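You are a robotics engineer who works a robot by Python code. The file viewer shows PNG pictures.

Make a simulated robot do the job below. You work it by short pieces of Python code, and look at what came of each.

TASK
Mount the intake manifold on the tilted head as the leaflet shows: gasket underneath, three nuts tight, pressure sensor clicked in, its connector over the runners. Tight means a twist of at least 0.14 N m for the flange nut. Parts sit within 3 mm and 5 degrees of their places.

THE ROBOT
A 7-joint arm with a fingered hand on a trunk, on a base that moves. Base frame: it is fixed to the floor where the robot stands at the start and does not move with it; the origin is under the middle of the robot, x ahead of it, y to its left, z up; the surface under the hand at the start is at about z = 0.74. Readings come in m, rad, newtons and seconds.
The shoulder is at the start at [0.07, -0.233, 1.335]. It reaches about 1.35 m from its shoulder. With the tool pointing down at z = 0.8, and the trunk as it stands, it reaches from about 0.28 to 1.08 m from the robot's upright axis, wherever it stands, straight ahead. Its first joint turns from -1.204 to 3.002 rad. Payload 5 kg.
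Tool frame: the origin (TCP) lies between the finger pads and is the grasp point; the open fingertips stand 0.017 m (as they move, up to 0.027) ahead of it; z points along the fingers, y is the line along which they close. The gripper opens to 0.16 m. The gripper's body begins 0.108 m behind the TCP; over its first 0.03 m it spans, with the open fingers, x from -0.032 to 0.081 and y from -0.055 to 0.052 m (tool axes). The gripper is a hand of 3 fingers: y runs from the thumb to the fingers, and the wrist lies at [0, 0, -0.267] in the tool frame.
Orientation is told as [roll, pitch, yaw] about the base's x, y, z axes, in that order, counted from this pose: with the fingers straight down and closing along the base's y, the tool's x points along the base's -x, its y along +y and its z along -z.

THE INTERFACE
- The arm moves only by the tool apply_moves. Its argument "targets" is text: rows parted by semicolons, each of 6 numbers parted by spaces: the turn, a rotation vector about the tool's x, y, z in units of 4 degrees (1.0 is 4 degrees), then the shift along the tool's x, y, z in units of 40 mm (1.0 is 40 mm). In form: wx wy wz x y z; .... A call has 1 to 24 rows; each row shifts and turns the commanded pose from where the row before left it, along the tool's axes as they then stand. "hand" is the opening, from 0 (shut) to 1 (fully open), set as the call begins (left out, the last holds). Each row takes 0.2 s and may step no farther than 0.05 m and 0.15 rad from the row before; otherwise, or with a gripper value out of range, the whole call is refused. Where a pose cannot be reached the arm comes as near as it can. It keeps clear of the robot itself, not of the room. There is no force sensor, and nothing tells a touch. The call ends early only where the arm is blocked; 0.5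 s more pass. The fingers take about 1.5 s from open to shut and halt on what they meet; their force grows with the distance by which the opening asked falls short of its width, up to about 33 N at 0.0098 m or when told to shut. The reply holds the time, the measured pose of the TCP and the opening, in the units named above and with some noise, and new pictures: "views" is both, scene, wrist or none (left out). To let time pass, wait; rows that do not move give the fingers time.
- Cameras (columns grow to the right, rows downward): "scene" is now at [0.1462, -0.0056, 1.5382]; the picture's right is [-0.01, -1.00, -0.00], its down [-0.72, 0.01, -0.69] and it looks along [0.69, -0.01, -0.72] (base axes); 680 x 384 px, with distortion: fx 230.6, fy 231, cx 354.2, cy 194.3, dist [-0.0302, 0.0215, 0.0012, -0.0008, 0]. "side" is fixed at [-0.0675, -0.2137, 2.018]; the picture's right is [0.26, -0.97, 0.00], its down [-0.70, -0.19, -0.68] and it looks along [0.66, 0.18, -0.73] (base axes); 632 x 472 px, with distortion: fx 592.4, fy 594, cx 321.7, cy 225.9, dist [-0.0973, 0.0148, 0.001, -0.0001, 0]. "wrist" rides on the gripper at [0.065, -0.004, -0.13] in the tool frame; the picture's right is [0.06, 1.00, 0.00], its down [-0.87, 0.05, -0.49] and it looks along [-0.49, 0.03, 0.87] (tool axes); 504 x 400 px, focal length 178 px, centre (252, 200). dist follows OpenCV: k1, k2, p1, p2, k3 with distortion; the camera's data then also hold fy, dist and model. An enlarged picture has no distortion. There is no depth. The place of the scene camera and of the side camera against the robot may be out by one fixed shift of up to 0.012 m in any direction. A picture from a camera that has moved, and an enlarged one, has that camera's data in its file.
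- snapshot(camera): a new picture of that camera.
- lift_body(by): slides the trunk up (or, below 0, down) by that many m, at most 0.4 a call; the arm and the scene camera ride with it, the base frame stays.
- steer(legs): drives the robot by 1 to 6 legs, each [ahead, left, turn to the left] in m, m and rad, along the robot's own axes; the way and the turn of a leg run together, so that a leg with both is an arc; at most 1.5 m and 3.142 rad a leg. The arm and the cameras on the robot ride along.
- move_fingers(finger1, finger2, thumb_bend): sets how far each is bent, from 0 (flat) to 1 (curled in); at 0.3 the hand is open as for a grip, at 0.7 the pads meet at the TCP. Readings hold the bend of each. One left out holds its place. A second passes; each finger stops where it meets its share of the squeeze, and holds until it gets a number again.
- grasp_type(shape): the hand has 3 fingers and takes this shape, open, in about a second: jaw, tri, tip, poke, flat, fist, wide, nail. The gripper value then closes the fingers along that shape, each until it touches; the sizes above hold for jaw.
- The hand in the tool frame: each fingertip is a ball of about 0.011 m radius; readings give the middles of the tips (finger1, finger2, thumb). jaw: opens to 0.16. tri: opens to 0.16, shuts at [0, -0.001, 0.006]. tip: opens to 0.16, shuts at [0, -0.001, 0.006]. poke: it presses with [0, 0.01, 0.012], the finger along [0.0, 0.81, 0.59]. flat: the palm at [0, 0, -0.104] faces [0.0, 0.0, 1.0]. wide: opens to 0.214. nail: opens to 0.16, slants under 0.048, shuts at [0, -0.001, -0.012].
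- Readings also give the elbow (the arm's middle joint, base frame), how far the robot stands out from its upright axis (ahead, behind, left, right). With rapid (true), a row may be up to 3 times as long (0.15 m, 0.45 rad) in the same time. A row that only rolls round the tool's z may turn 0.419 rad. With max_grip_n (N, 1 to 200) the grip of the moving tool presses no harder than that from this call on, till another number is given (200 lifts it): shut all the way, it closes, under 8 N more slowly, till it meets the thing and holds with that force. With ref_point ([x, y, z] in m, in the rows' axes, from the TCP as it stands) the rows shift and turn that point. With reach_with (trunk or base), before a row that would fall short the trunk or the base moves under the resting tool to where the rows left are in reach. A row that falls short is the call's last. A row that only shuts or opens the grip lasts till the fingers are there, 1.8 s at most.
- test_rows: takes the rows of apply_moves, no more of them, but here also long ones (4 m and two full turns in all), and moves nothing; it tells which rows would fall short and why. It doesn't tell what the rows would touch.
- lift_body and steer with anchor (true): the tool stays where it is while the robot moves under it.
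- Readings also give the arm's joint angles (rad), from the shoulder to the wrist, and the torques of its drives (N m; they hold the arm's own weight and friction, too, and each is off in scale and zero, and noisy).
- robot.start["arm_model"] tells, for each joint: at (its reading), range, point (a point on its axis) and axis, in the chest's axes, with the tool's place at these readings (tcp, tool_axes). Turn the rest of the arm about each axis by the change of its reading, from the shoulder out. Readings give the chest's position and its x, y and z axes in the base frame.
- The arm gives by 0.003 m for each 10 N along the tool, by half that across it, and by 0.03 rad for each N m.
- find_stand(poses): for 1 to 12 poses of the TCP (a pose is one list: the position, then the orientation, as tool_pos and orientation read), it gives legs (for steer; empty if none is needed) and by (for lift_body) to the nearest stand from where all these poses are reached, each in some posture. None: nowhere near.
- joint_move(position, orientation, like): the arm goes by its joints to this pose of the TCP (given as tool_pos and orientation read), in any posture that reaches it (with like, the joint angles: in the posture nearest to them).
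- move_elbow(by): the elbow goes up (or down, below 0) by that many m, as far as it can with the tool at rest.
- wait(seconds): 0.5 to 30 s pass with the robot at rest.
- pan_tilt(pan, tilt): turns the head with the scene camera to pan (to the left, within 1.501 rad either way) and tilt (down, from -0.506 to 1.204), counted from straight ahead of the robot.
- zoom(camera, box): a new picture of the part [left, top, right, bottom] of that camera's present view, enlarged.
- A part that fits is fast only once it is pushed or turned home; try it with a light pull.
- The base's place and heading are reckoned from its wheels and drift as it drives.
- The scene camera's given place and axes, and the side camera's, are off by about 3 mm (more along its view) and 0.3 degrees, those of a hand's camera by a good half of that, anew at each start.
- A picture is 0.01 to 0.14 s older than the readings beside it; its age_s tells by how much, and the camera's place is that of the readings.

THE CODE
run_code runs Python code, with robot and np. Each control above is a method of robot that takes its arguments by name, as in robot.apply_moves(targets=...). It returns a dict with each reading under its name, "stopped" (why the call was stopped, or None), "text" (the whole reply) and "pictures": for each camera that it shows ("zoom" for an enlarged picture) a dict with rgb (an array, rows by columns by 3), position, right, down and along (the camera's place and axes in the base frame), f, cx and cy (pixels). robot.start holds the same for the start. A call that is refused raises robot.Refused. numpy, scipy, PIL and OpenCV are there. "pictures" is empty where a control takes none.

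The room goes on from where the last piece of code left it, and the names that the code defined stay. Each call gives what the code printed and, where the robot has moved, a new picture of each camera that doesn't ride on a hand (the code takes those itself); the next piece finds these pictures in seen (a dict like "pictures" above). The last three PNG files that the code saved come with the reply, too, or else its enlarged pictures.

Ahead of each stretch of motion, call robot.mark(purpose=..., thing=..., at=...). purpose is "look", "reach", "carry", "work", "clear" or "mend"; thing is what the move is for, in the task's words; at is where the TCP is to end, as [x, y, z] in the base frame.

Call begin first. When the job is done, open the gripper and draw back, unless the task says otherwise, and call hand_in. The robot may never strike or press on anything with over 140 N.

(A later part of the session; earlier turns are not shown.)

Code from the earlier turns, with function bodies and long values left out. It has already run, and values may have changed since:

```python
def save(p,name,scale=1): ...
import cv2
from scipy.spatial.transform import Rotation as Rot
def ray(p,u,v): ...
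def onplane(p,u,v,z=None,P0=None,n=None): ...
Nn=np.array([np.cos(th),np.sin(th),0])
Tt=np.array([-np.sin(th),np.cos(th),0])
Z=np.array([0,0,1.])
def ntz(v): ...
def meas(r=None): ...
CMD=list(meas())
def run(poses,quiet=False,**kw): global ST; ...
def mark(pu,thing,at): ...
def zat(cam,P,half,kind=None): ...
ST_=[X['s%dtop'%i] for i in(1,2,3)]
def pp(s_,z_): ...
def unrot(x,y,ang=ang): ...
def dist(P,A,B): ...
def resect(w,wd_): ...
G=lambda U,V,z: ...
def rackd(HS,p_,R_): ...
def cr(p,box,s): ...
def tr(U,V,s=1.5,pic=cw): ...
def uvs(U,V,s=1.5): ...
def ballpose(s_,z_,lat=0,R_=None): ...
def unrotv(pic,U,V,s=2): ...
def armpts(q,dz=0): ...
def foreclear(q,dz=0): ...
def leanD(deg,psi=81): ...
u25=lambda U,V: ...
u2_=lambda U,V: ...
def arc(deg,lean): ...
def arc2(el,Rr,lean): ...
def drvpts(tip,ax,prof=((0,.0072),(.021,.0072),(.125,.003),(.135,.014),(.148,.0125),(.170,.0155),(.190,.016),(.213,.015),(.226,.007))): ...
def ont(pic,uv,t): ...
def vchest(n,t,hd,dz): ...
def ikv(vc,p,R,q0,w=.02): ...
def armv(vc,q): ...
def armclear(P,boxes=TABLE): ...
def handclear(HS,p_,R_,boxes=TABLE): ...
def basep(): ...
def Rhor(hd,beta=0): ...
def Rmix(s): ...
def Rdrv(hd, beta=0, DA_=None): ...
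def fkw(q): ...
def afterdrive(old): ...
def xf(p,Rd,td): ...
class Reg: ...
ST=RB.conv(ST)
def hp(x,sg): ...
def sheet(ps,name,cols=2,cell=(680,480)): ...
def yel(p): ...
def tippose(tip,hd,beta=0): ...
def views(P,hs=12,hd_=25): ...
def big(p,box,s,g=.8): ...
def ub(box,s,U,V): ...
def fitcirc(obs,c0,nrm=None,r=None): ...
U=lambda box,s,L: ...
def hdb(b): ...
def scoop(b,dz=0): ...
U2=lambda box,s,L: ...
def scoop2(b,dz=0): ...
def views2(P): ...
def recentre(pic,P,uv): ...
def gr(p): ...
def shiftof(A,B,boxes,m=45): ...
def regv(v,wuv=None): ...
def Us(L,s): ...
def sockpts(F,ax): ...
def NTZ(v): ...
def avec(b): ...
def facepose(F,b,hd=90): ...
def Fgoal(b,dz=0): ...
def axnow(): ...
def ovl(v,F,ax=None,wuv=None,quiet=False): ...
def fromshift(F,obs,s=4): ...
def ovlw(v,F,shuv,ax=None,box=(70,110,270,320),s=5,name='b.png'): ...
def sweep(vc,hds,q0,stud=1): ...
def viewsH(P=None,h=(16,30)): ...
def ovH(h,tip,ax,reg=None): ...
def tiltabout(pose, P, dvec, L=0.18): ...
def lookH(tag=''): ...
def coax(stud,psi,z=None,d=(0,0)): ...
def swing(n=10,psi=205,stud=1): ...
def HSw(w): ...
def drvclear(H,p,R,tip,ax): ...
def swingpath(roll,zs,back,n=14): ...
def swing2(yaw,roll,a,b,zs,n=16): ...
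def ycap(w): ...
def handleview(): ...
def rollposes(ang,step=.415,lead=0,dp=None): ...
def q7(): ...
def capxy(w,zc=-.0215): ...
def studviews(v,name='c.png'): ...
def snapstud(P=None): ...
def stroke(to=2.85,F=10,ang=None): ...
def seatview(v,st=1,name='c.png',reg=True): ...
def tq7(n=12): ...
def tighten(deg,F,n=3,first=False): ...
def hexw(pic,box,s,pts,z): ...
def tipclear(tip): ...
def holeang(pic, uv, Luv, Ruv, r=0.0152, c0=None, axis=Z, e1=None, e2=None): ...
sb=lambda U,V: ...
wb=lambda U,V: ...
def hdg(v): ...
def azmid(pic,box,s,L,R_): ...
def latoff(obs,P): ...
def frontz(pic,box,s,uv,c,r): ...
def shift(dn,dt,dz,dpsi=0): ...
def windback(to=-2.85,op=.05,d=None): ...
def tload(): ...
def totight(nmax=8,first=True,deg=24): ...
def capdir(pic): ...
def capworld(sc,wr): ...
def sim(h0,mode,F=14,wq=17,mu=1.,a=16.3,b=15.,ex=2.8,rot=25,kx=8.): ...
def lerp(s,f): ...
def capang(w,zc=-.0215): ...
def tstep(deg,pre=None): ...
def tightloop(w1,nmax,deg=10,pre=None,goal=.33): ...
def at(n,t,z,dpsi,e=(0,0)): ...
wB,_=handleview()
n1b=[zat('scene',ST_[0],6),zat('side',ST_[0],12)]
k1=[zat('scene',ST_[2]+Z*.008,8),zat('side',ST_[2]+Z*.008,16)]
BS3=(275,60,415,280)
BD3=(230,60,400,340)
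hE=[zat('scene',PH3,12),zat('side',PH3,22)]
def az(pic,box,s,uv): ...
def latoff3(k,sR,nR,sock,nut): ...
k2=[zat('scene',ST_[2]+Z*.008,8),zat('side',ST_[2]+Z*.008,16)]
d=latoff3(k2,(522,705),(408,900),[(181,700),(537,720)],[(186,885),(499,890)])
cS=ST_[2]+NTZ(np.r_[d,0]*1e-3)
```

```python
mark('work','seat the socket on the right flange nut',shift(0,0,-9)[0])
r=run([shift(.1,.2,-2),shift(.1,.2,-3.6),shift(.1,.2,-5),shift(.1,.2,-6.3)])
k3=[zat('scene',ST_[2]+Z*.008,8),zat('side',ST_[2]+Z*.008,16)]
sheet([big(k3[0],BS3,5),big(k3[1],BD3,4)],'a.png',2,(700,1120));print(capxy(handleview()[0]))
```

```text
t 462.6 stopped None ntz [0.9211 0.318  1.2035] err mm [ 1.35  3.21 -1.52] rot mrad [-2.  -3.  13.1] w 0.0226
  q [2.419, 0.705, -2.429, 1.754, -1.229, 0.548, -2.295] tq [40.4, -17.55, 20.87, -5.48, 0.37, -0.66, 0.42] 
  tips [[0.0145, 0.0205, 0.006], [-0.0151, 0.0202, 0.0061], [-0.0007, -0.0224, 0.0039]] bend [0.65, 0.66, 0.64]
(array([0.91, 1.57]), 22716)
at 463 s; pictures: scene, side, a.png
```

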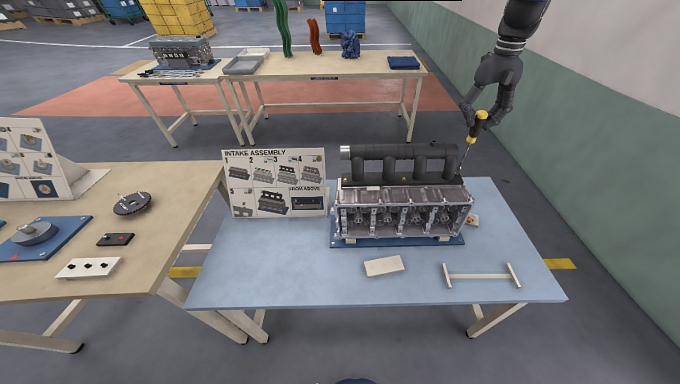

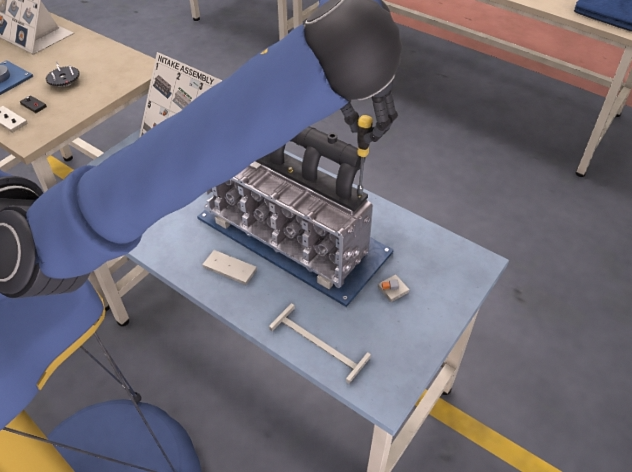

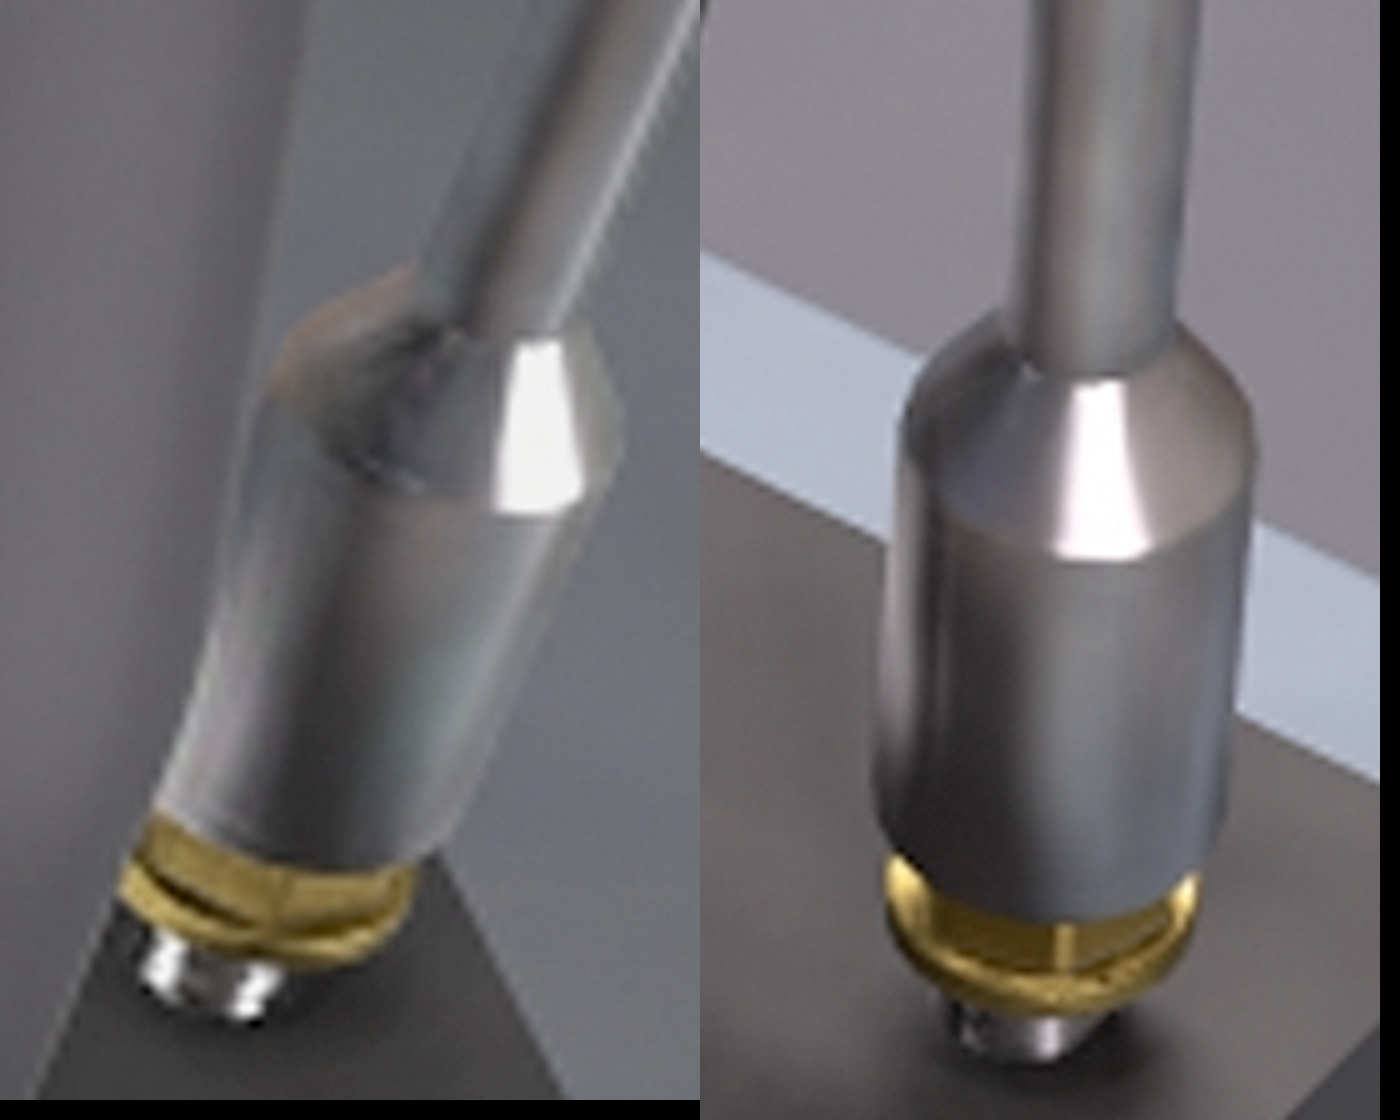

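```python
mark('work','run the right flange nut down with the nut driver',shift(0,0,-3.6)[0])
a1=2.9-q7();TOT=np.degrees(a1)
r=run([shift(0,0,-1.8),shift(0,0,-3.6)]+rollposes(a1,dp=-Z*.0036))
k4=[zat('scene',ST_[2]+Z*.008,8),zat('side',ST_[2]+Z*.008,16)]
sheet([big(k4[0],BS3,5),big(k4[1],BD3,4)],'a.png',2,(700,1120));w,_=handleview();print(capxy(w),capang(w),TOT);save(w,'b.png')
```

```text
t 466.3 stopped None ntz [0.9195 0.3175 1.1993] err mm [-0.3   2.79 -2.12] rot mrad [ 1.8 -3.1 10.1] w 0.0226
  q [2.234, 0.812, -2.11, 1.724, -1.473, 0.421, 2.841] tq [43.83, -16.04, 22.59, -1.65, 0.26, -0.53, 0.27] 
  tips [[0.0145, 0.0205, 0.006], [-0.0151, 0.0202, 0.0061], [-0.0007, -0.0224, 0.0039]] bend [0.65, 0.66, 0.64]
(array([1.28, 1.29]), 22037) -5.6 297.6515745704627
at 466 s; pictures: scene, side, a.png, b.png
```

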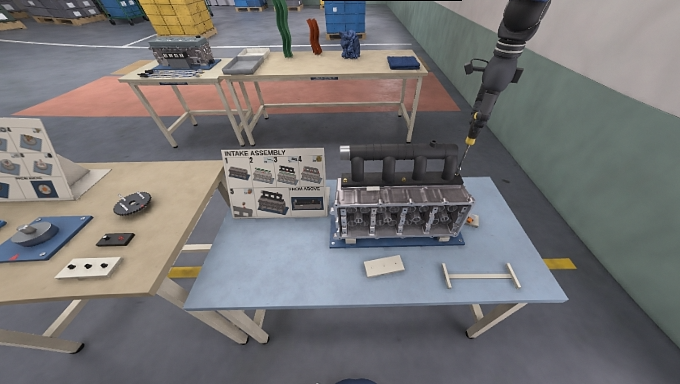

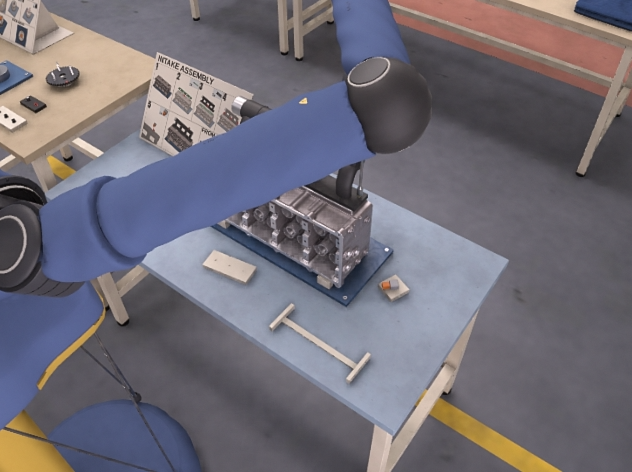

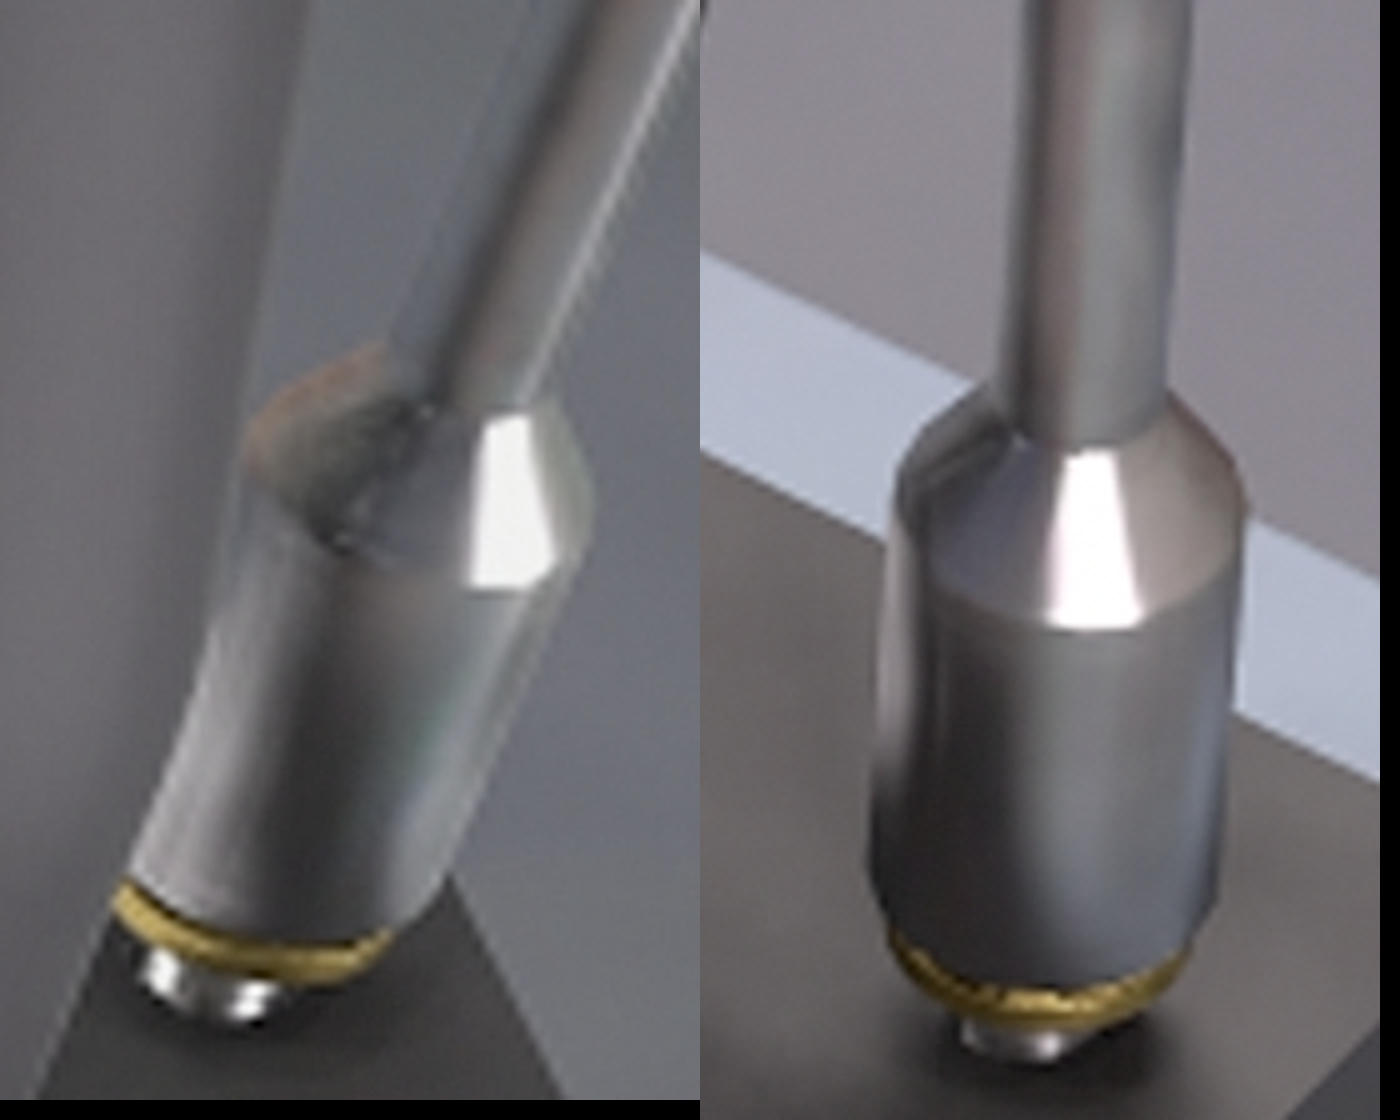

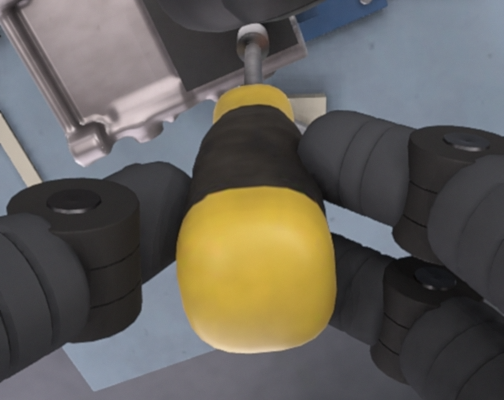

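```python
def wb2(deg,d=None,op=.05):
    a=-np.radians(deg);P=rollposes(a,lead=1)
    if d is not None:
        dp=NTZ(np.array(d)*1e-3);P=[tuple(CMD),(CMD[0]+dp,CMD[1].copy())]+rollposes(a,dp=dp)
    r=run(P,hand=op/.16,quiet=True);w,_=handleview();c=capxy(w)[0]
    print('  back: t %.1f q7 %.2f w %.4f cap'%(ST['clock'],q7(),ST['width']),c,capang(w),r['stopped']);return w,c
def st2(deg,ask=.0195):
    global TOT
    r=run(rollposes(np.radians(deg),lead=1),hand=ask/.16,quiet=True);w,_=handleview();c=capxy(w)[0];TOT+=deg
    print('  turn: t %.1f q7 %.2f w %.4f cap'%(ST['clock'],q7(),ST['width']),c,capang(w),r['stopped'],'load %.2f %.2f'%tload(),'tot',round(TOT));return w,c
ws=[]
for k in range(2):
    w,c=wb2(325);ws.append(w)
    if np.hypot(c[0]-2,c[1])>3.5: print('off centre');break
    w,c2=st2(325);ws.append(w)
    if abs(c2[0]-c[0])>3: print('shifted');break
sheet(ws,'a.png',2,(504,400))
k5=[zat('scene',ST_[2]+Z*.008,8),zat('side',ST_[2]+Z*.008,16)]
sheet([big(k5[0],BS3,5),big(k5[1],BD3,4)],'b.png',2,(700,1120))
```

```text
back: t 470.9 q7 -2.74 w 0.0498 cap [ 3.44 -1.92] -41.9 None
  turn: t 475.4 q7 2.85 w 0.0238 cap [3.19 3.72] 39.3 None load -0.16 -0.10 tot 623
  back: t 480.0 q7 -2.73 w 0.0489 cap [ 3.9  -1.62] 2.9 None
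  turn: t 484.8 q7 2.84 w 0.0250 cap [2.8 2.2] 3.8 None load -0.08 0.07 tot 948
at 485 s; pictures: scene, side, a.png, b.png
```

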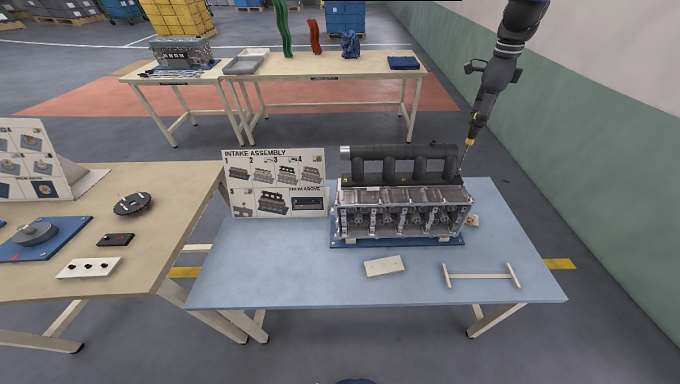

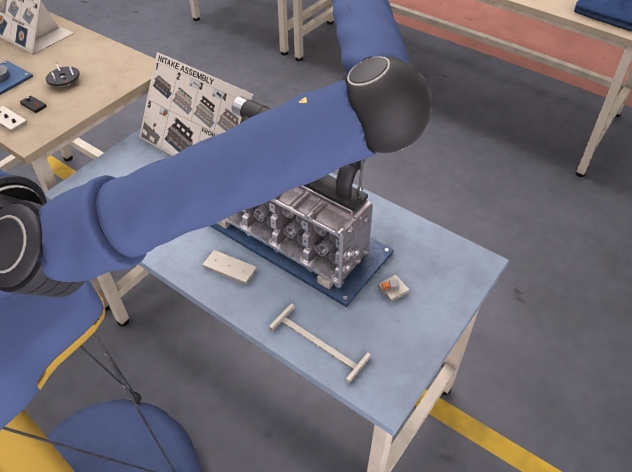

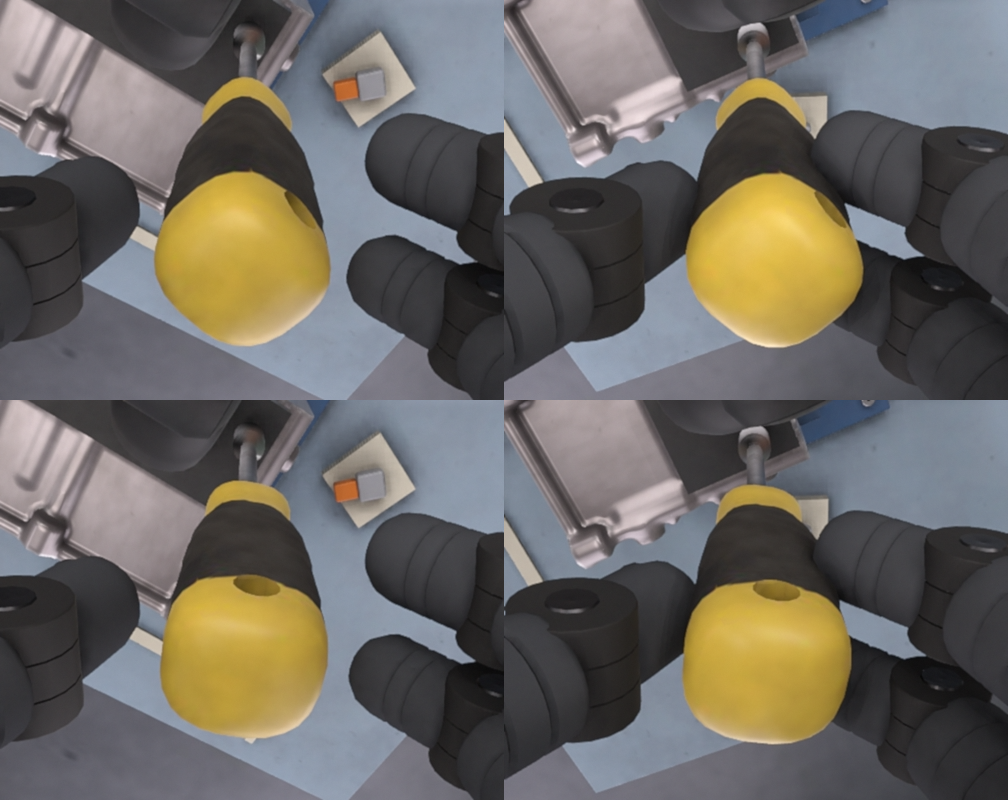

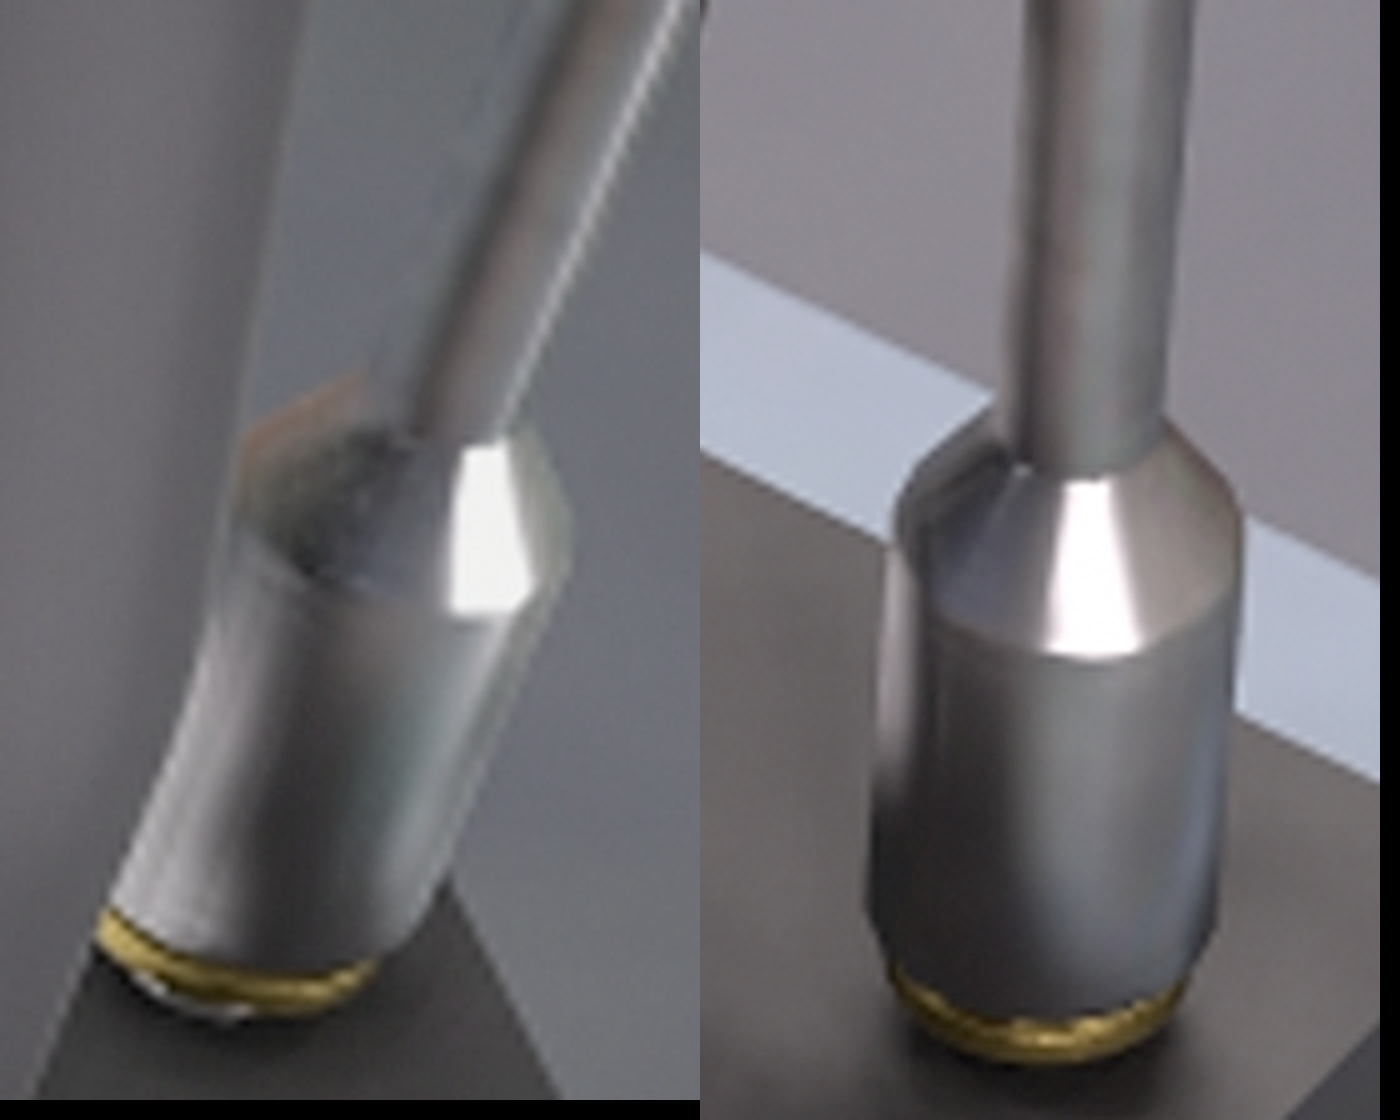

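```python
yb=ntz((CMD[1]@Rot.from_rotvec([0,0,-np.radians(325)]).as_matrix())[:,1]);dd=-1.4*yb+[0,0,-3];print(dd)
ws=[]
for k in range(2):
    w,c=wb2(325,d=dd if k==0 else None);ws.append(w)
    if np.hypot(c[0]-2,c[1])>3.5: print('off centre');break
    w,c2=st2(325);ws.append(w)
    if abs(c2[0]-c[0])>3: print('shifted');break
sheet(ws,'a.png',2,(504,400))
k6=[zat('scene',ST_[2]+Z*.008,8),zat('side',ST_[2]+Z*.008,16)]
BD4=(230,80,400,360);sheet([big(k6[0],BS3,5),big(k6[1],BD4,4)],'b.png',2,(700,1120))
```

```text
[-0.6518  1.239  -3.    ]
  back: t 489.6 q7 -2.73 w 0.0502 cap [ 1.92 -0.56] -29.0 None
  turn: t 493.9 q7 2.86 w 0.0246 cap [0.86 3.59] -31.4 None load -0.13 -0.16 tot 1273
  back: t 498.5 q7 -2.72 w 0.0494 cap [2.42 0.87] 22.5 None
  turn: t 502.9 q7 2.85 w 0.0224 cap [1.55 2.01] 14.3 None load 0.02 -0.16 tot 1598
at 503 s; pictures: scene, side, a.png, b.png
```

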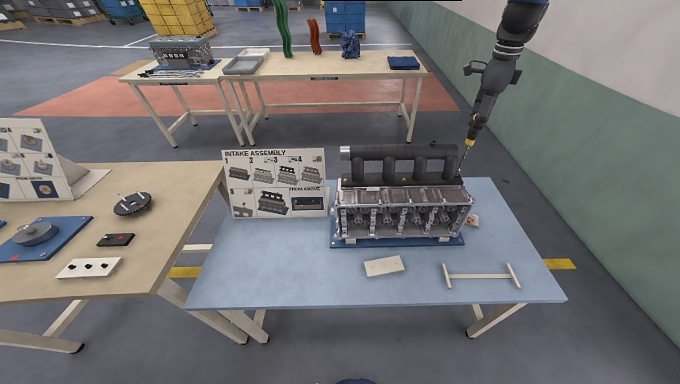

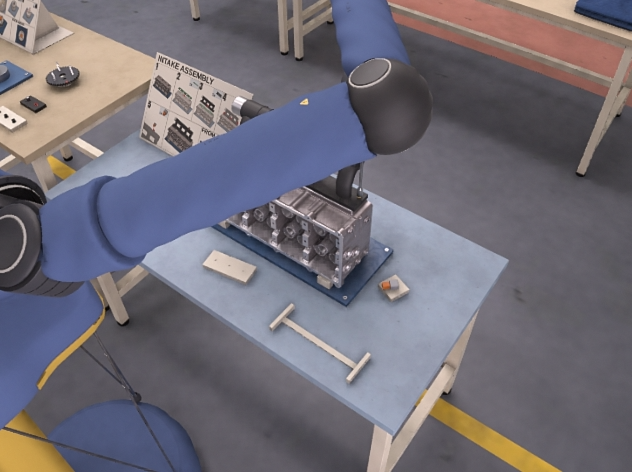

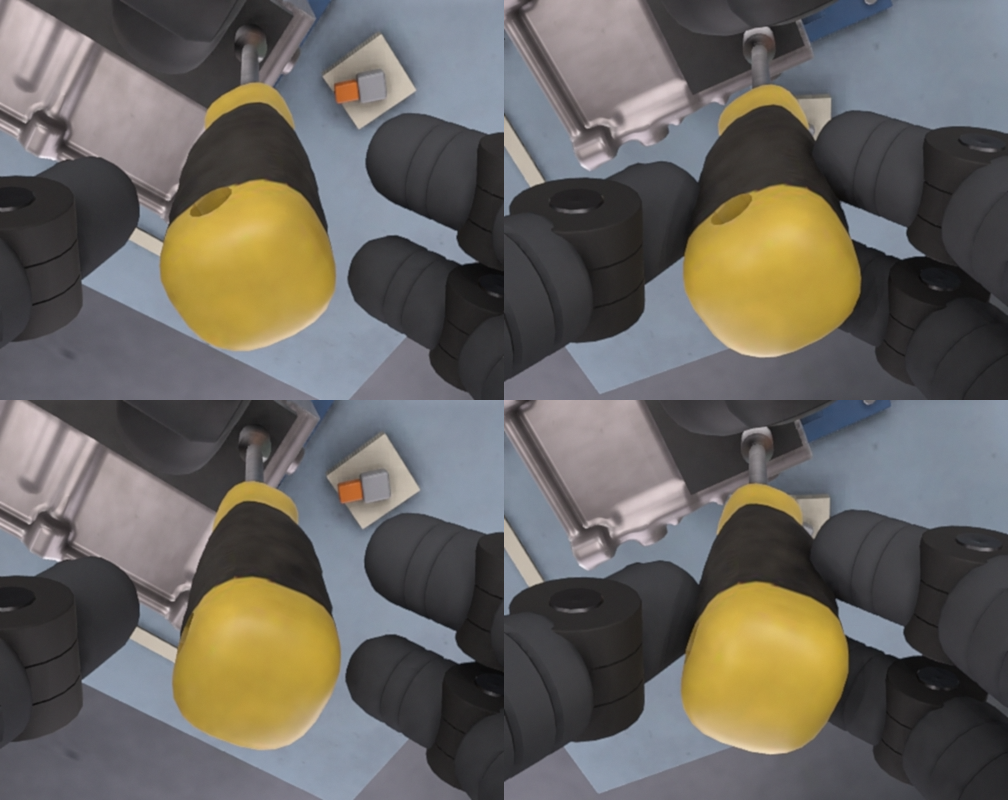

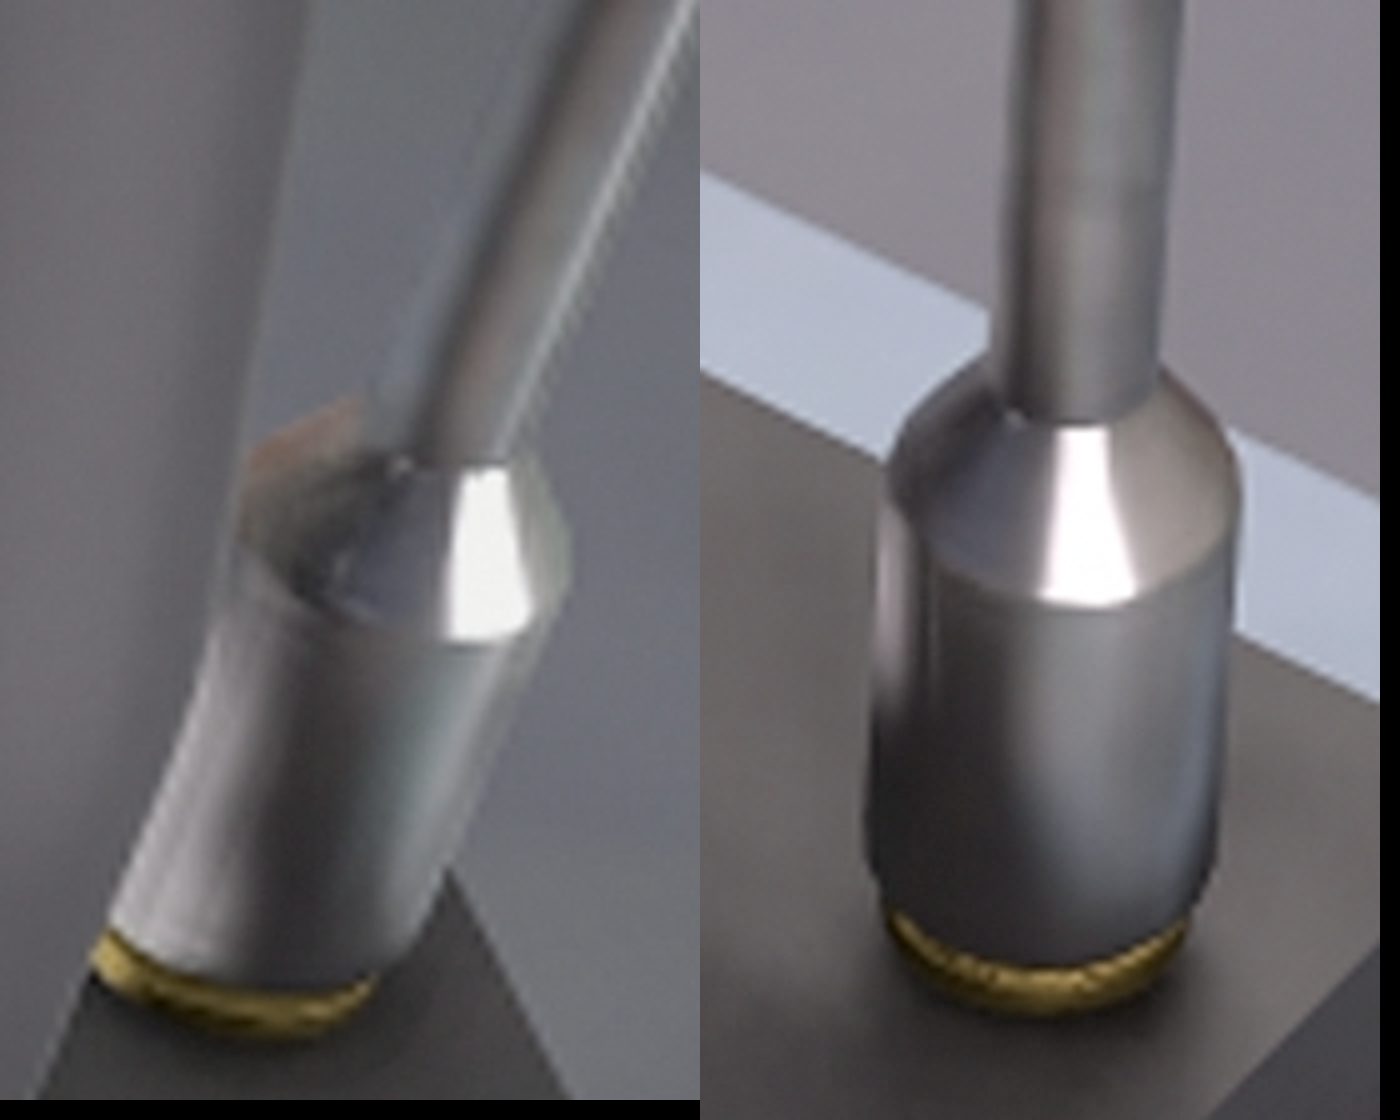

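```python
w,c=wb2(332)
if np.hypot(c[0]-2,c[1])<3.5:
    w,c2=st2(220,ask=.0165)
    if abs(c2[0]-c[0])<2.5 and tload()[0]<.2:
        c0=c2;ws=[w]
        for k in range(7):
            w,c,T=tstep(15);ws.append(w);TOT+=15
            if np.linalg.norm(c-c0)>2.5: print('handle shifts');break
            if T>.17 or q7()>2.62: break
        sheet([big(x,(110,100,400,370),1,1) for x in ws],'a.png',5,(290,270))
k7=[zat('scene',ST_[2]+Z*.008,8),zat('side',ST_[2]+Z*.008,16)]
sheet([big(k7[0],BS3,5),big(k7[1],BD4,4)],'b.png',2,(700,1120));print(TOT)
```

```text
back: t 507.8 q7 -2.85 w 0.0489 cap [3.47 1.14] -12.8 None
  turn: t 511.4 q7 0.91 w 0.0235 cap [3.17 2.14] -12.5 None load -0.28 -0.32 tot 1818
  t 512.3 q7 1.175 w 0.0222 cap [3.24 2.33] ang -14.0 load 0.01 0.04 None [0.15, -0.55]
  t 513.3 q7 1.436 w 0.0211 cap [3.54 2.19] ang -14.8 load -0.01 -0.14 None [0.15, -0.52]
  t 514.2 q7 1.712 w 0.0208 cap [3.48 1.95] ang -14.0 load -0.29 -0.11 None [0.08, -0.15]
  t 515.4 q7 1.962 w 0.0208 cap [3.52 1.67] ang -15.0 load -0.03 -0.02 None [0.33, -0.4]
  t 516.2 q7 2.218 w 0.0209 cap [-1.07  0.25] ang -28.8 load 0.12 0.04 None [0.05, -0.44]
handle shifts
1892.6515745704628
at 516 s; pictures: scene, side, a.png, b.png
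```

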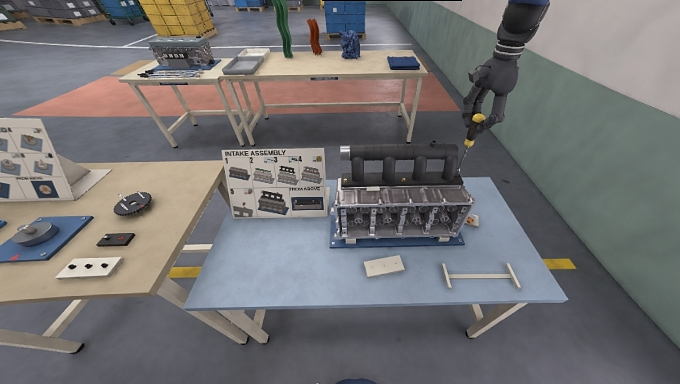

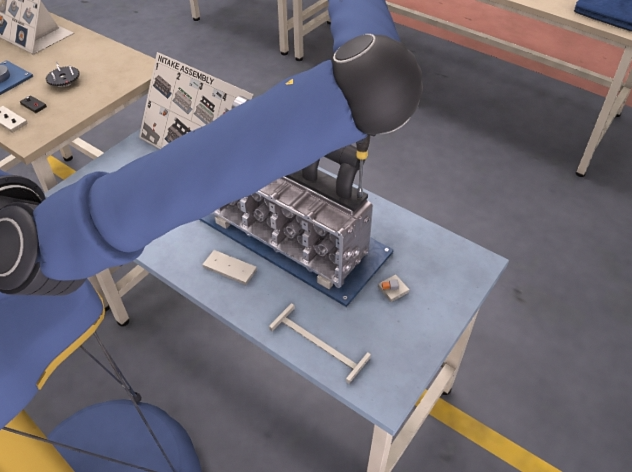

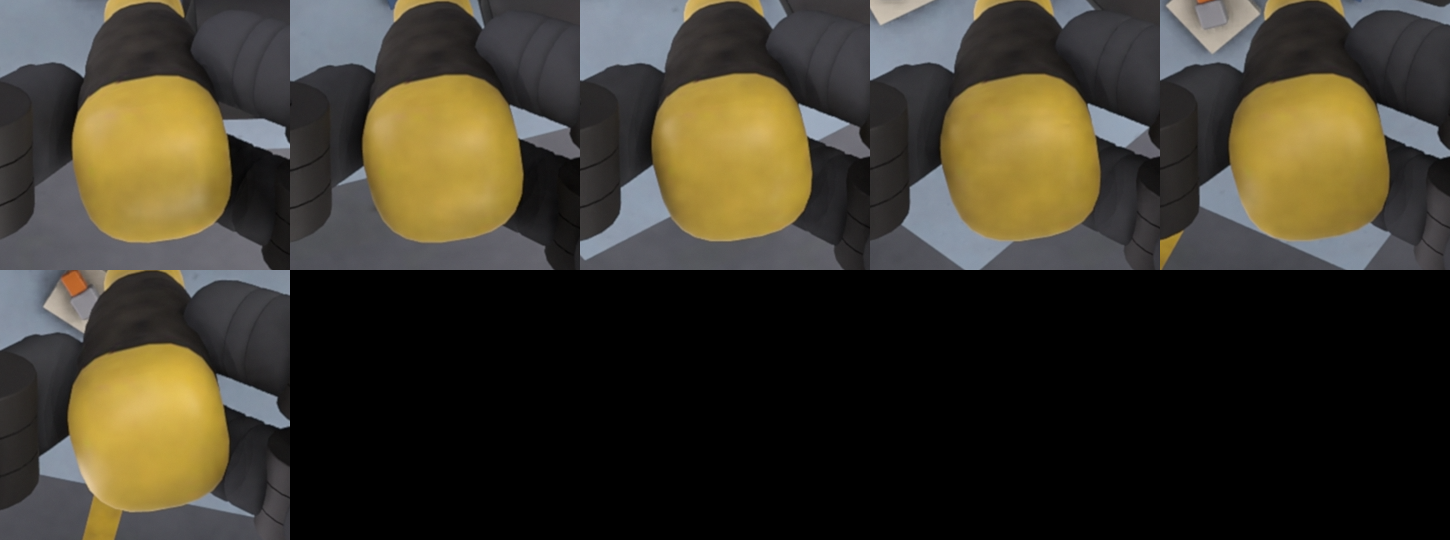

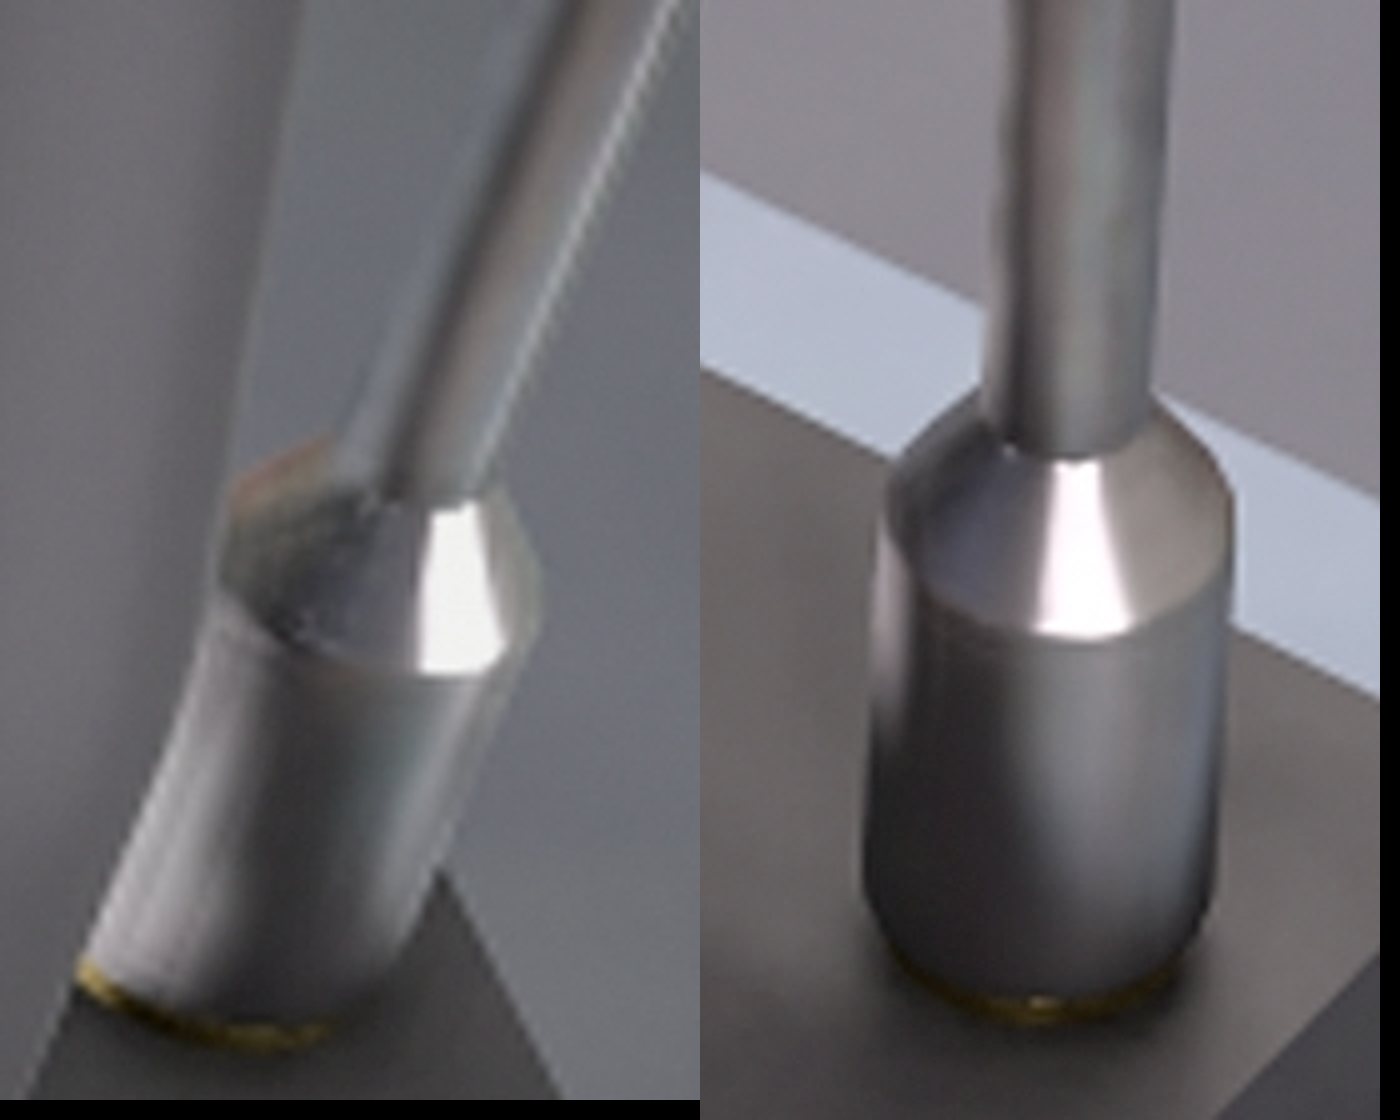

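```python
_ycap0=ycap
def ycap(w):
    if w['rgb'].shape[:2]!=(400,504): return _ycap0(w)
    hsv=cv2.cvtColor(w['rgb'],cv2.COLOR_RGB2HSV);m=((hsv[...,0]>14)&(hsv[...,0]<36)&(hsv[...,1]>90)&(hsv[...,2]>85)).astype('uint8')
    m=cv2.morphologyEx(m,cv2.MORPH_CLOSE,np.ones((5,5),'uint8'));m=cv2.morphologyEx(m,cv2.MORPH_OPEN,cv2.getStructuringElement(cv2.MORPH_ELLIPSE,(71,71)))
    n,lab,st,ce=cv2.connectedComponentsWithStats(m);i=1+np.argmin(np.hypot(*(ce[1:]-[255,262]).T));return [(st[i],ce[i],lab==i)]
c0=capxy(ws[-1])[0];print(c0,capang(ws[-1]),capxy(ws[-2]));ws=[ws[-1]]
for k in range(3):
    w,c,T=tstep(12);ws.append(w);TOT+=12
    if np.linalg.norm(c-c0)>2.5: print('handle shifts');break
    if T>.33 or q7()>2.7: break
sheet([big(x,(110,100,400,370),1,1) for x in ws],'a.png',5,(290,270))
```

```text
[3.47 1.6 ] -18.0 (array([3.52, 1.67]), 21759)
  t 517.1 q7 2.431 w 0.0209 cap [3.39 1.54] ang -17.0 load 0.05 0.09 None [0.06, -0.48]
  t 517.8 q7 2.641 w 0.0209 cap [3.69 1.46] ang -17.9 load 0.25 0.07 None [0.01, -0.65]
  t 518.6 q7 2.840 w 0.0207 cap [3.75 1.42] ang -13.9 load 0.40 0.32 None [-0.01, -0.28]
at 519 s; pictures: scene, side, a.png
```

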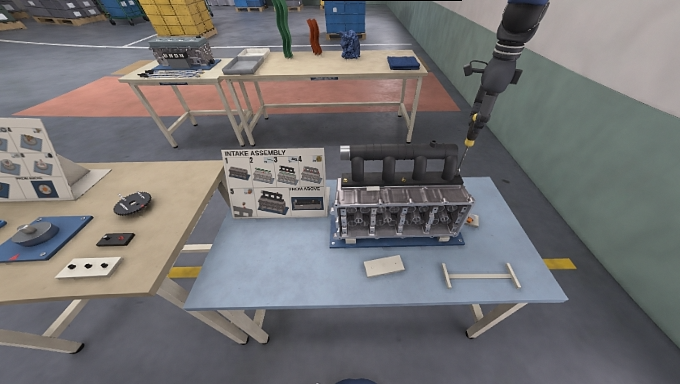

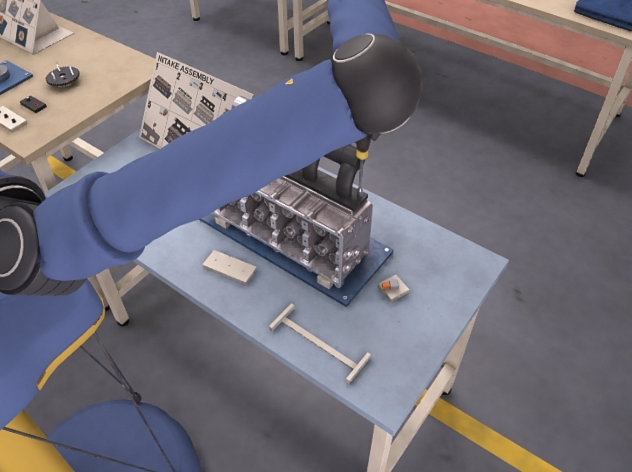

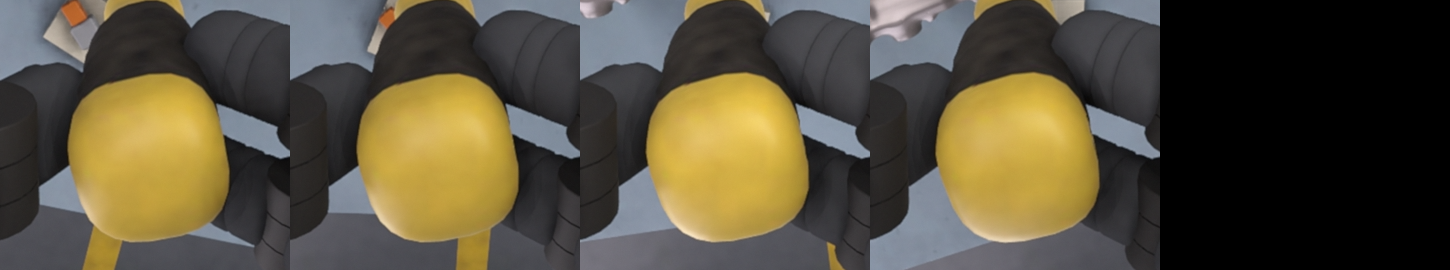

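```python
w,c,T=tstep(5)
k8=[zat('scene',ST_[2]+Z*.008,8),zat('side',ST_[2]+Z*.008,16)]
sheet([big(k8[0],BS3,5),big(k8[1],BD4,4)],'b.png',2,(700,1120))
hF=zat('scene',ST_[2]+Z*.2,24);save(hF,'a.png',1.5)
print(hdg(CMD[1][:,0]),hdg(CMD[1][:,1]),ST['joint angles'],ntz(CMD[0]))
print({k:globals()[k] for k in ['DRV0','psiD','de1'] if k in globals()})
```

```text
t 519.3 q7 2.927 w 0.0207 cap [3.97 1.36] ang -14.7 load 0.31 0.26 None [0.26, -0.65]
58.74842542953735 -31.25157457046265 [2.314, 0.773, -2.253, 1.738, -1.368, 0.475, 2.927] [0.9191 0.316  1.1984]
{'DRV0': (array([ 1.0585, -0.2324,  0.7468]), array([0.5125, 0.857 , 0.0549])), 'psiD': np.float64(79.72059399085695), 'de1': array([-0.8582,  0.5132,  0.    ])}
at 519 s; pictures: scene, side, b.png, a.png
```

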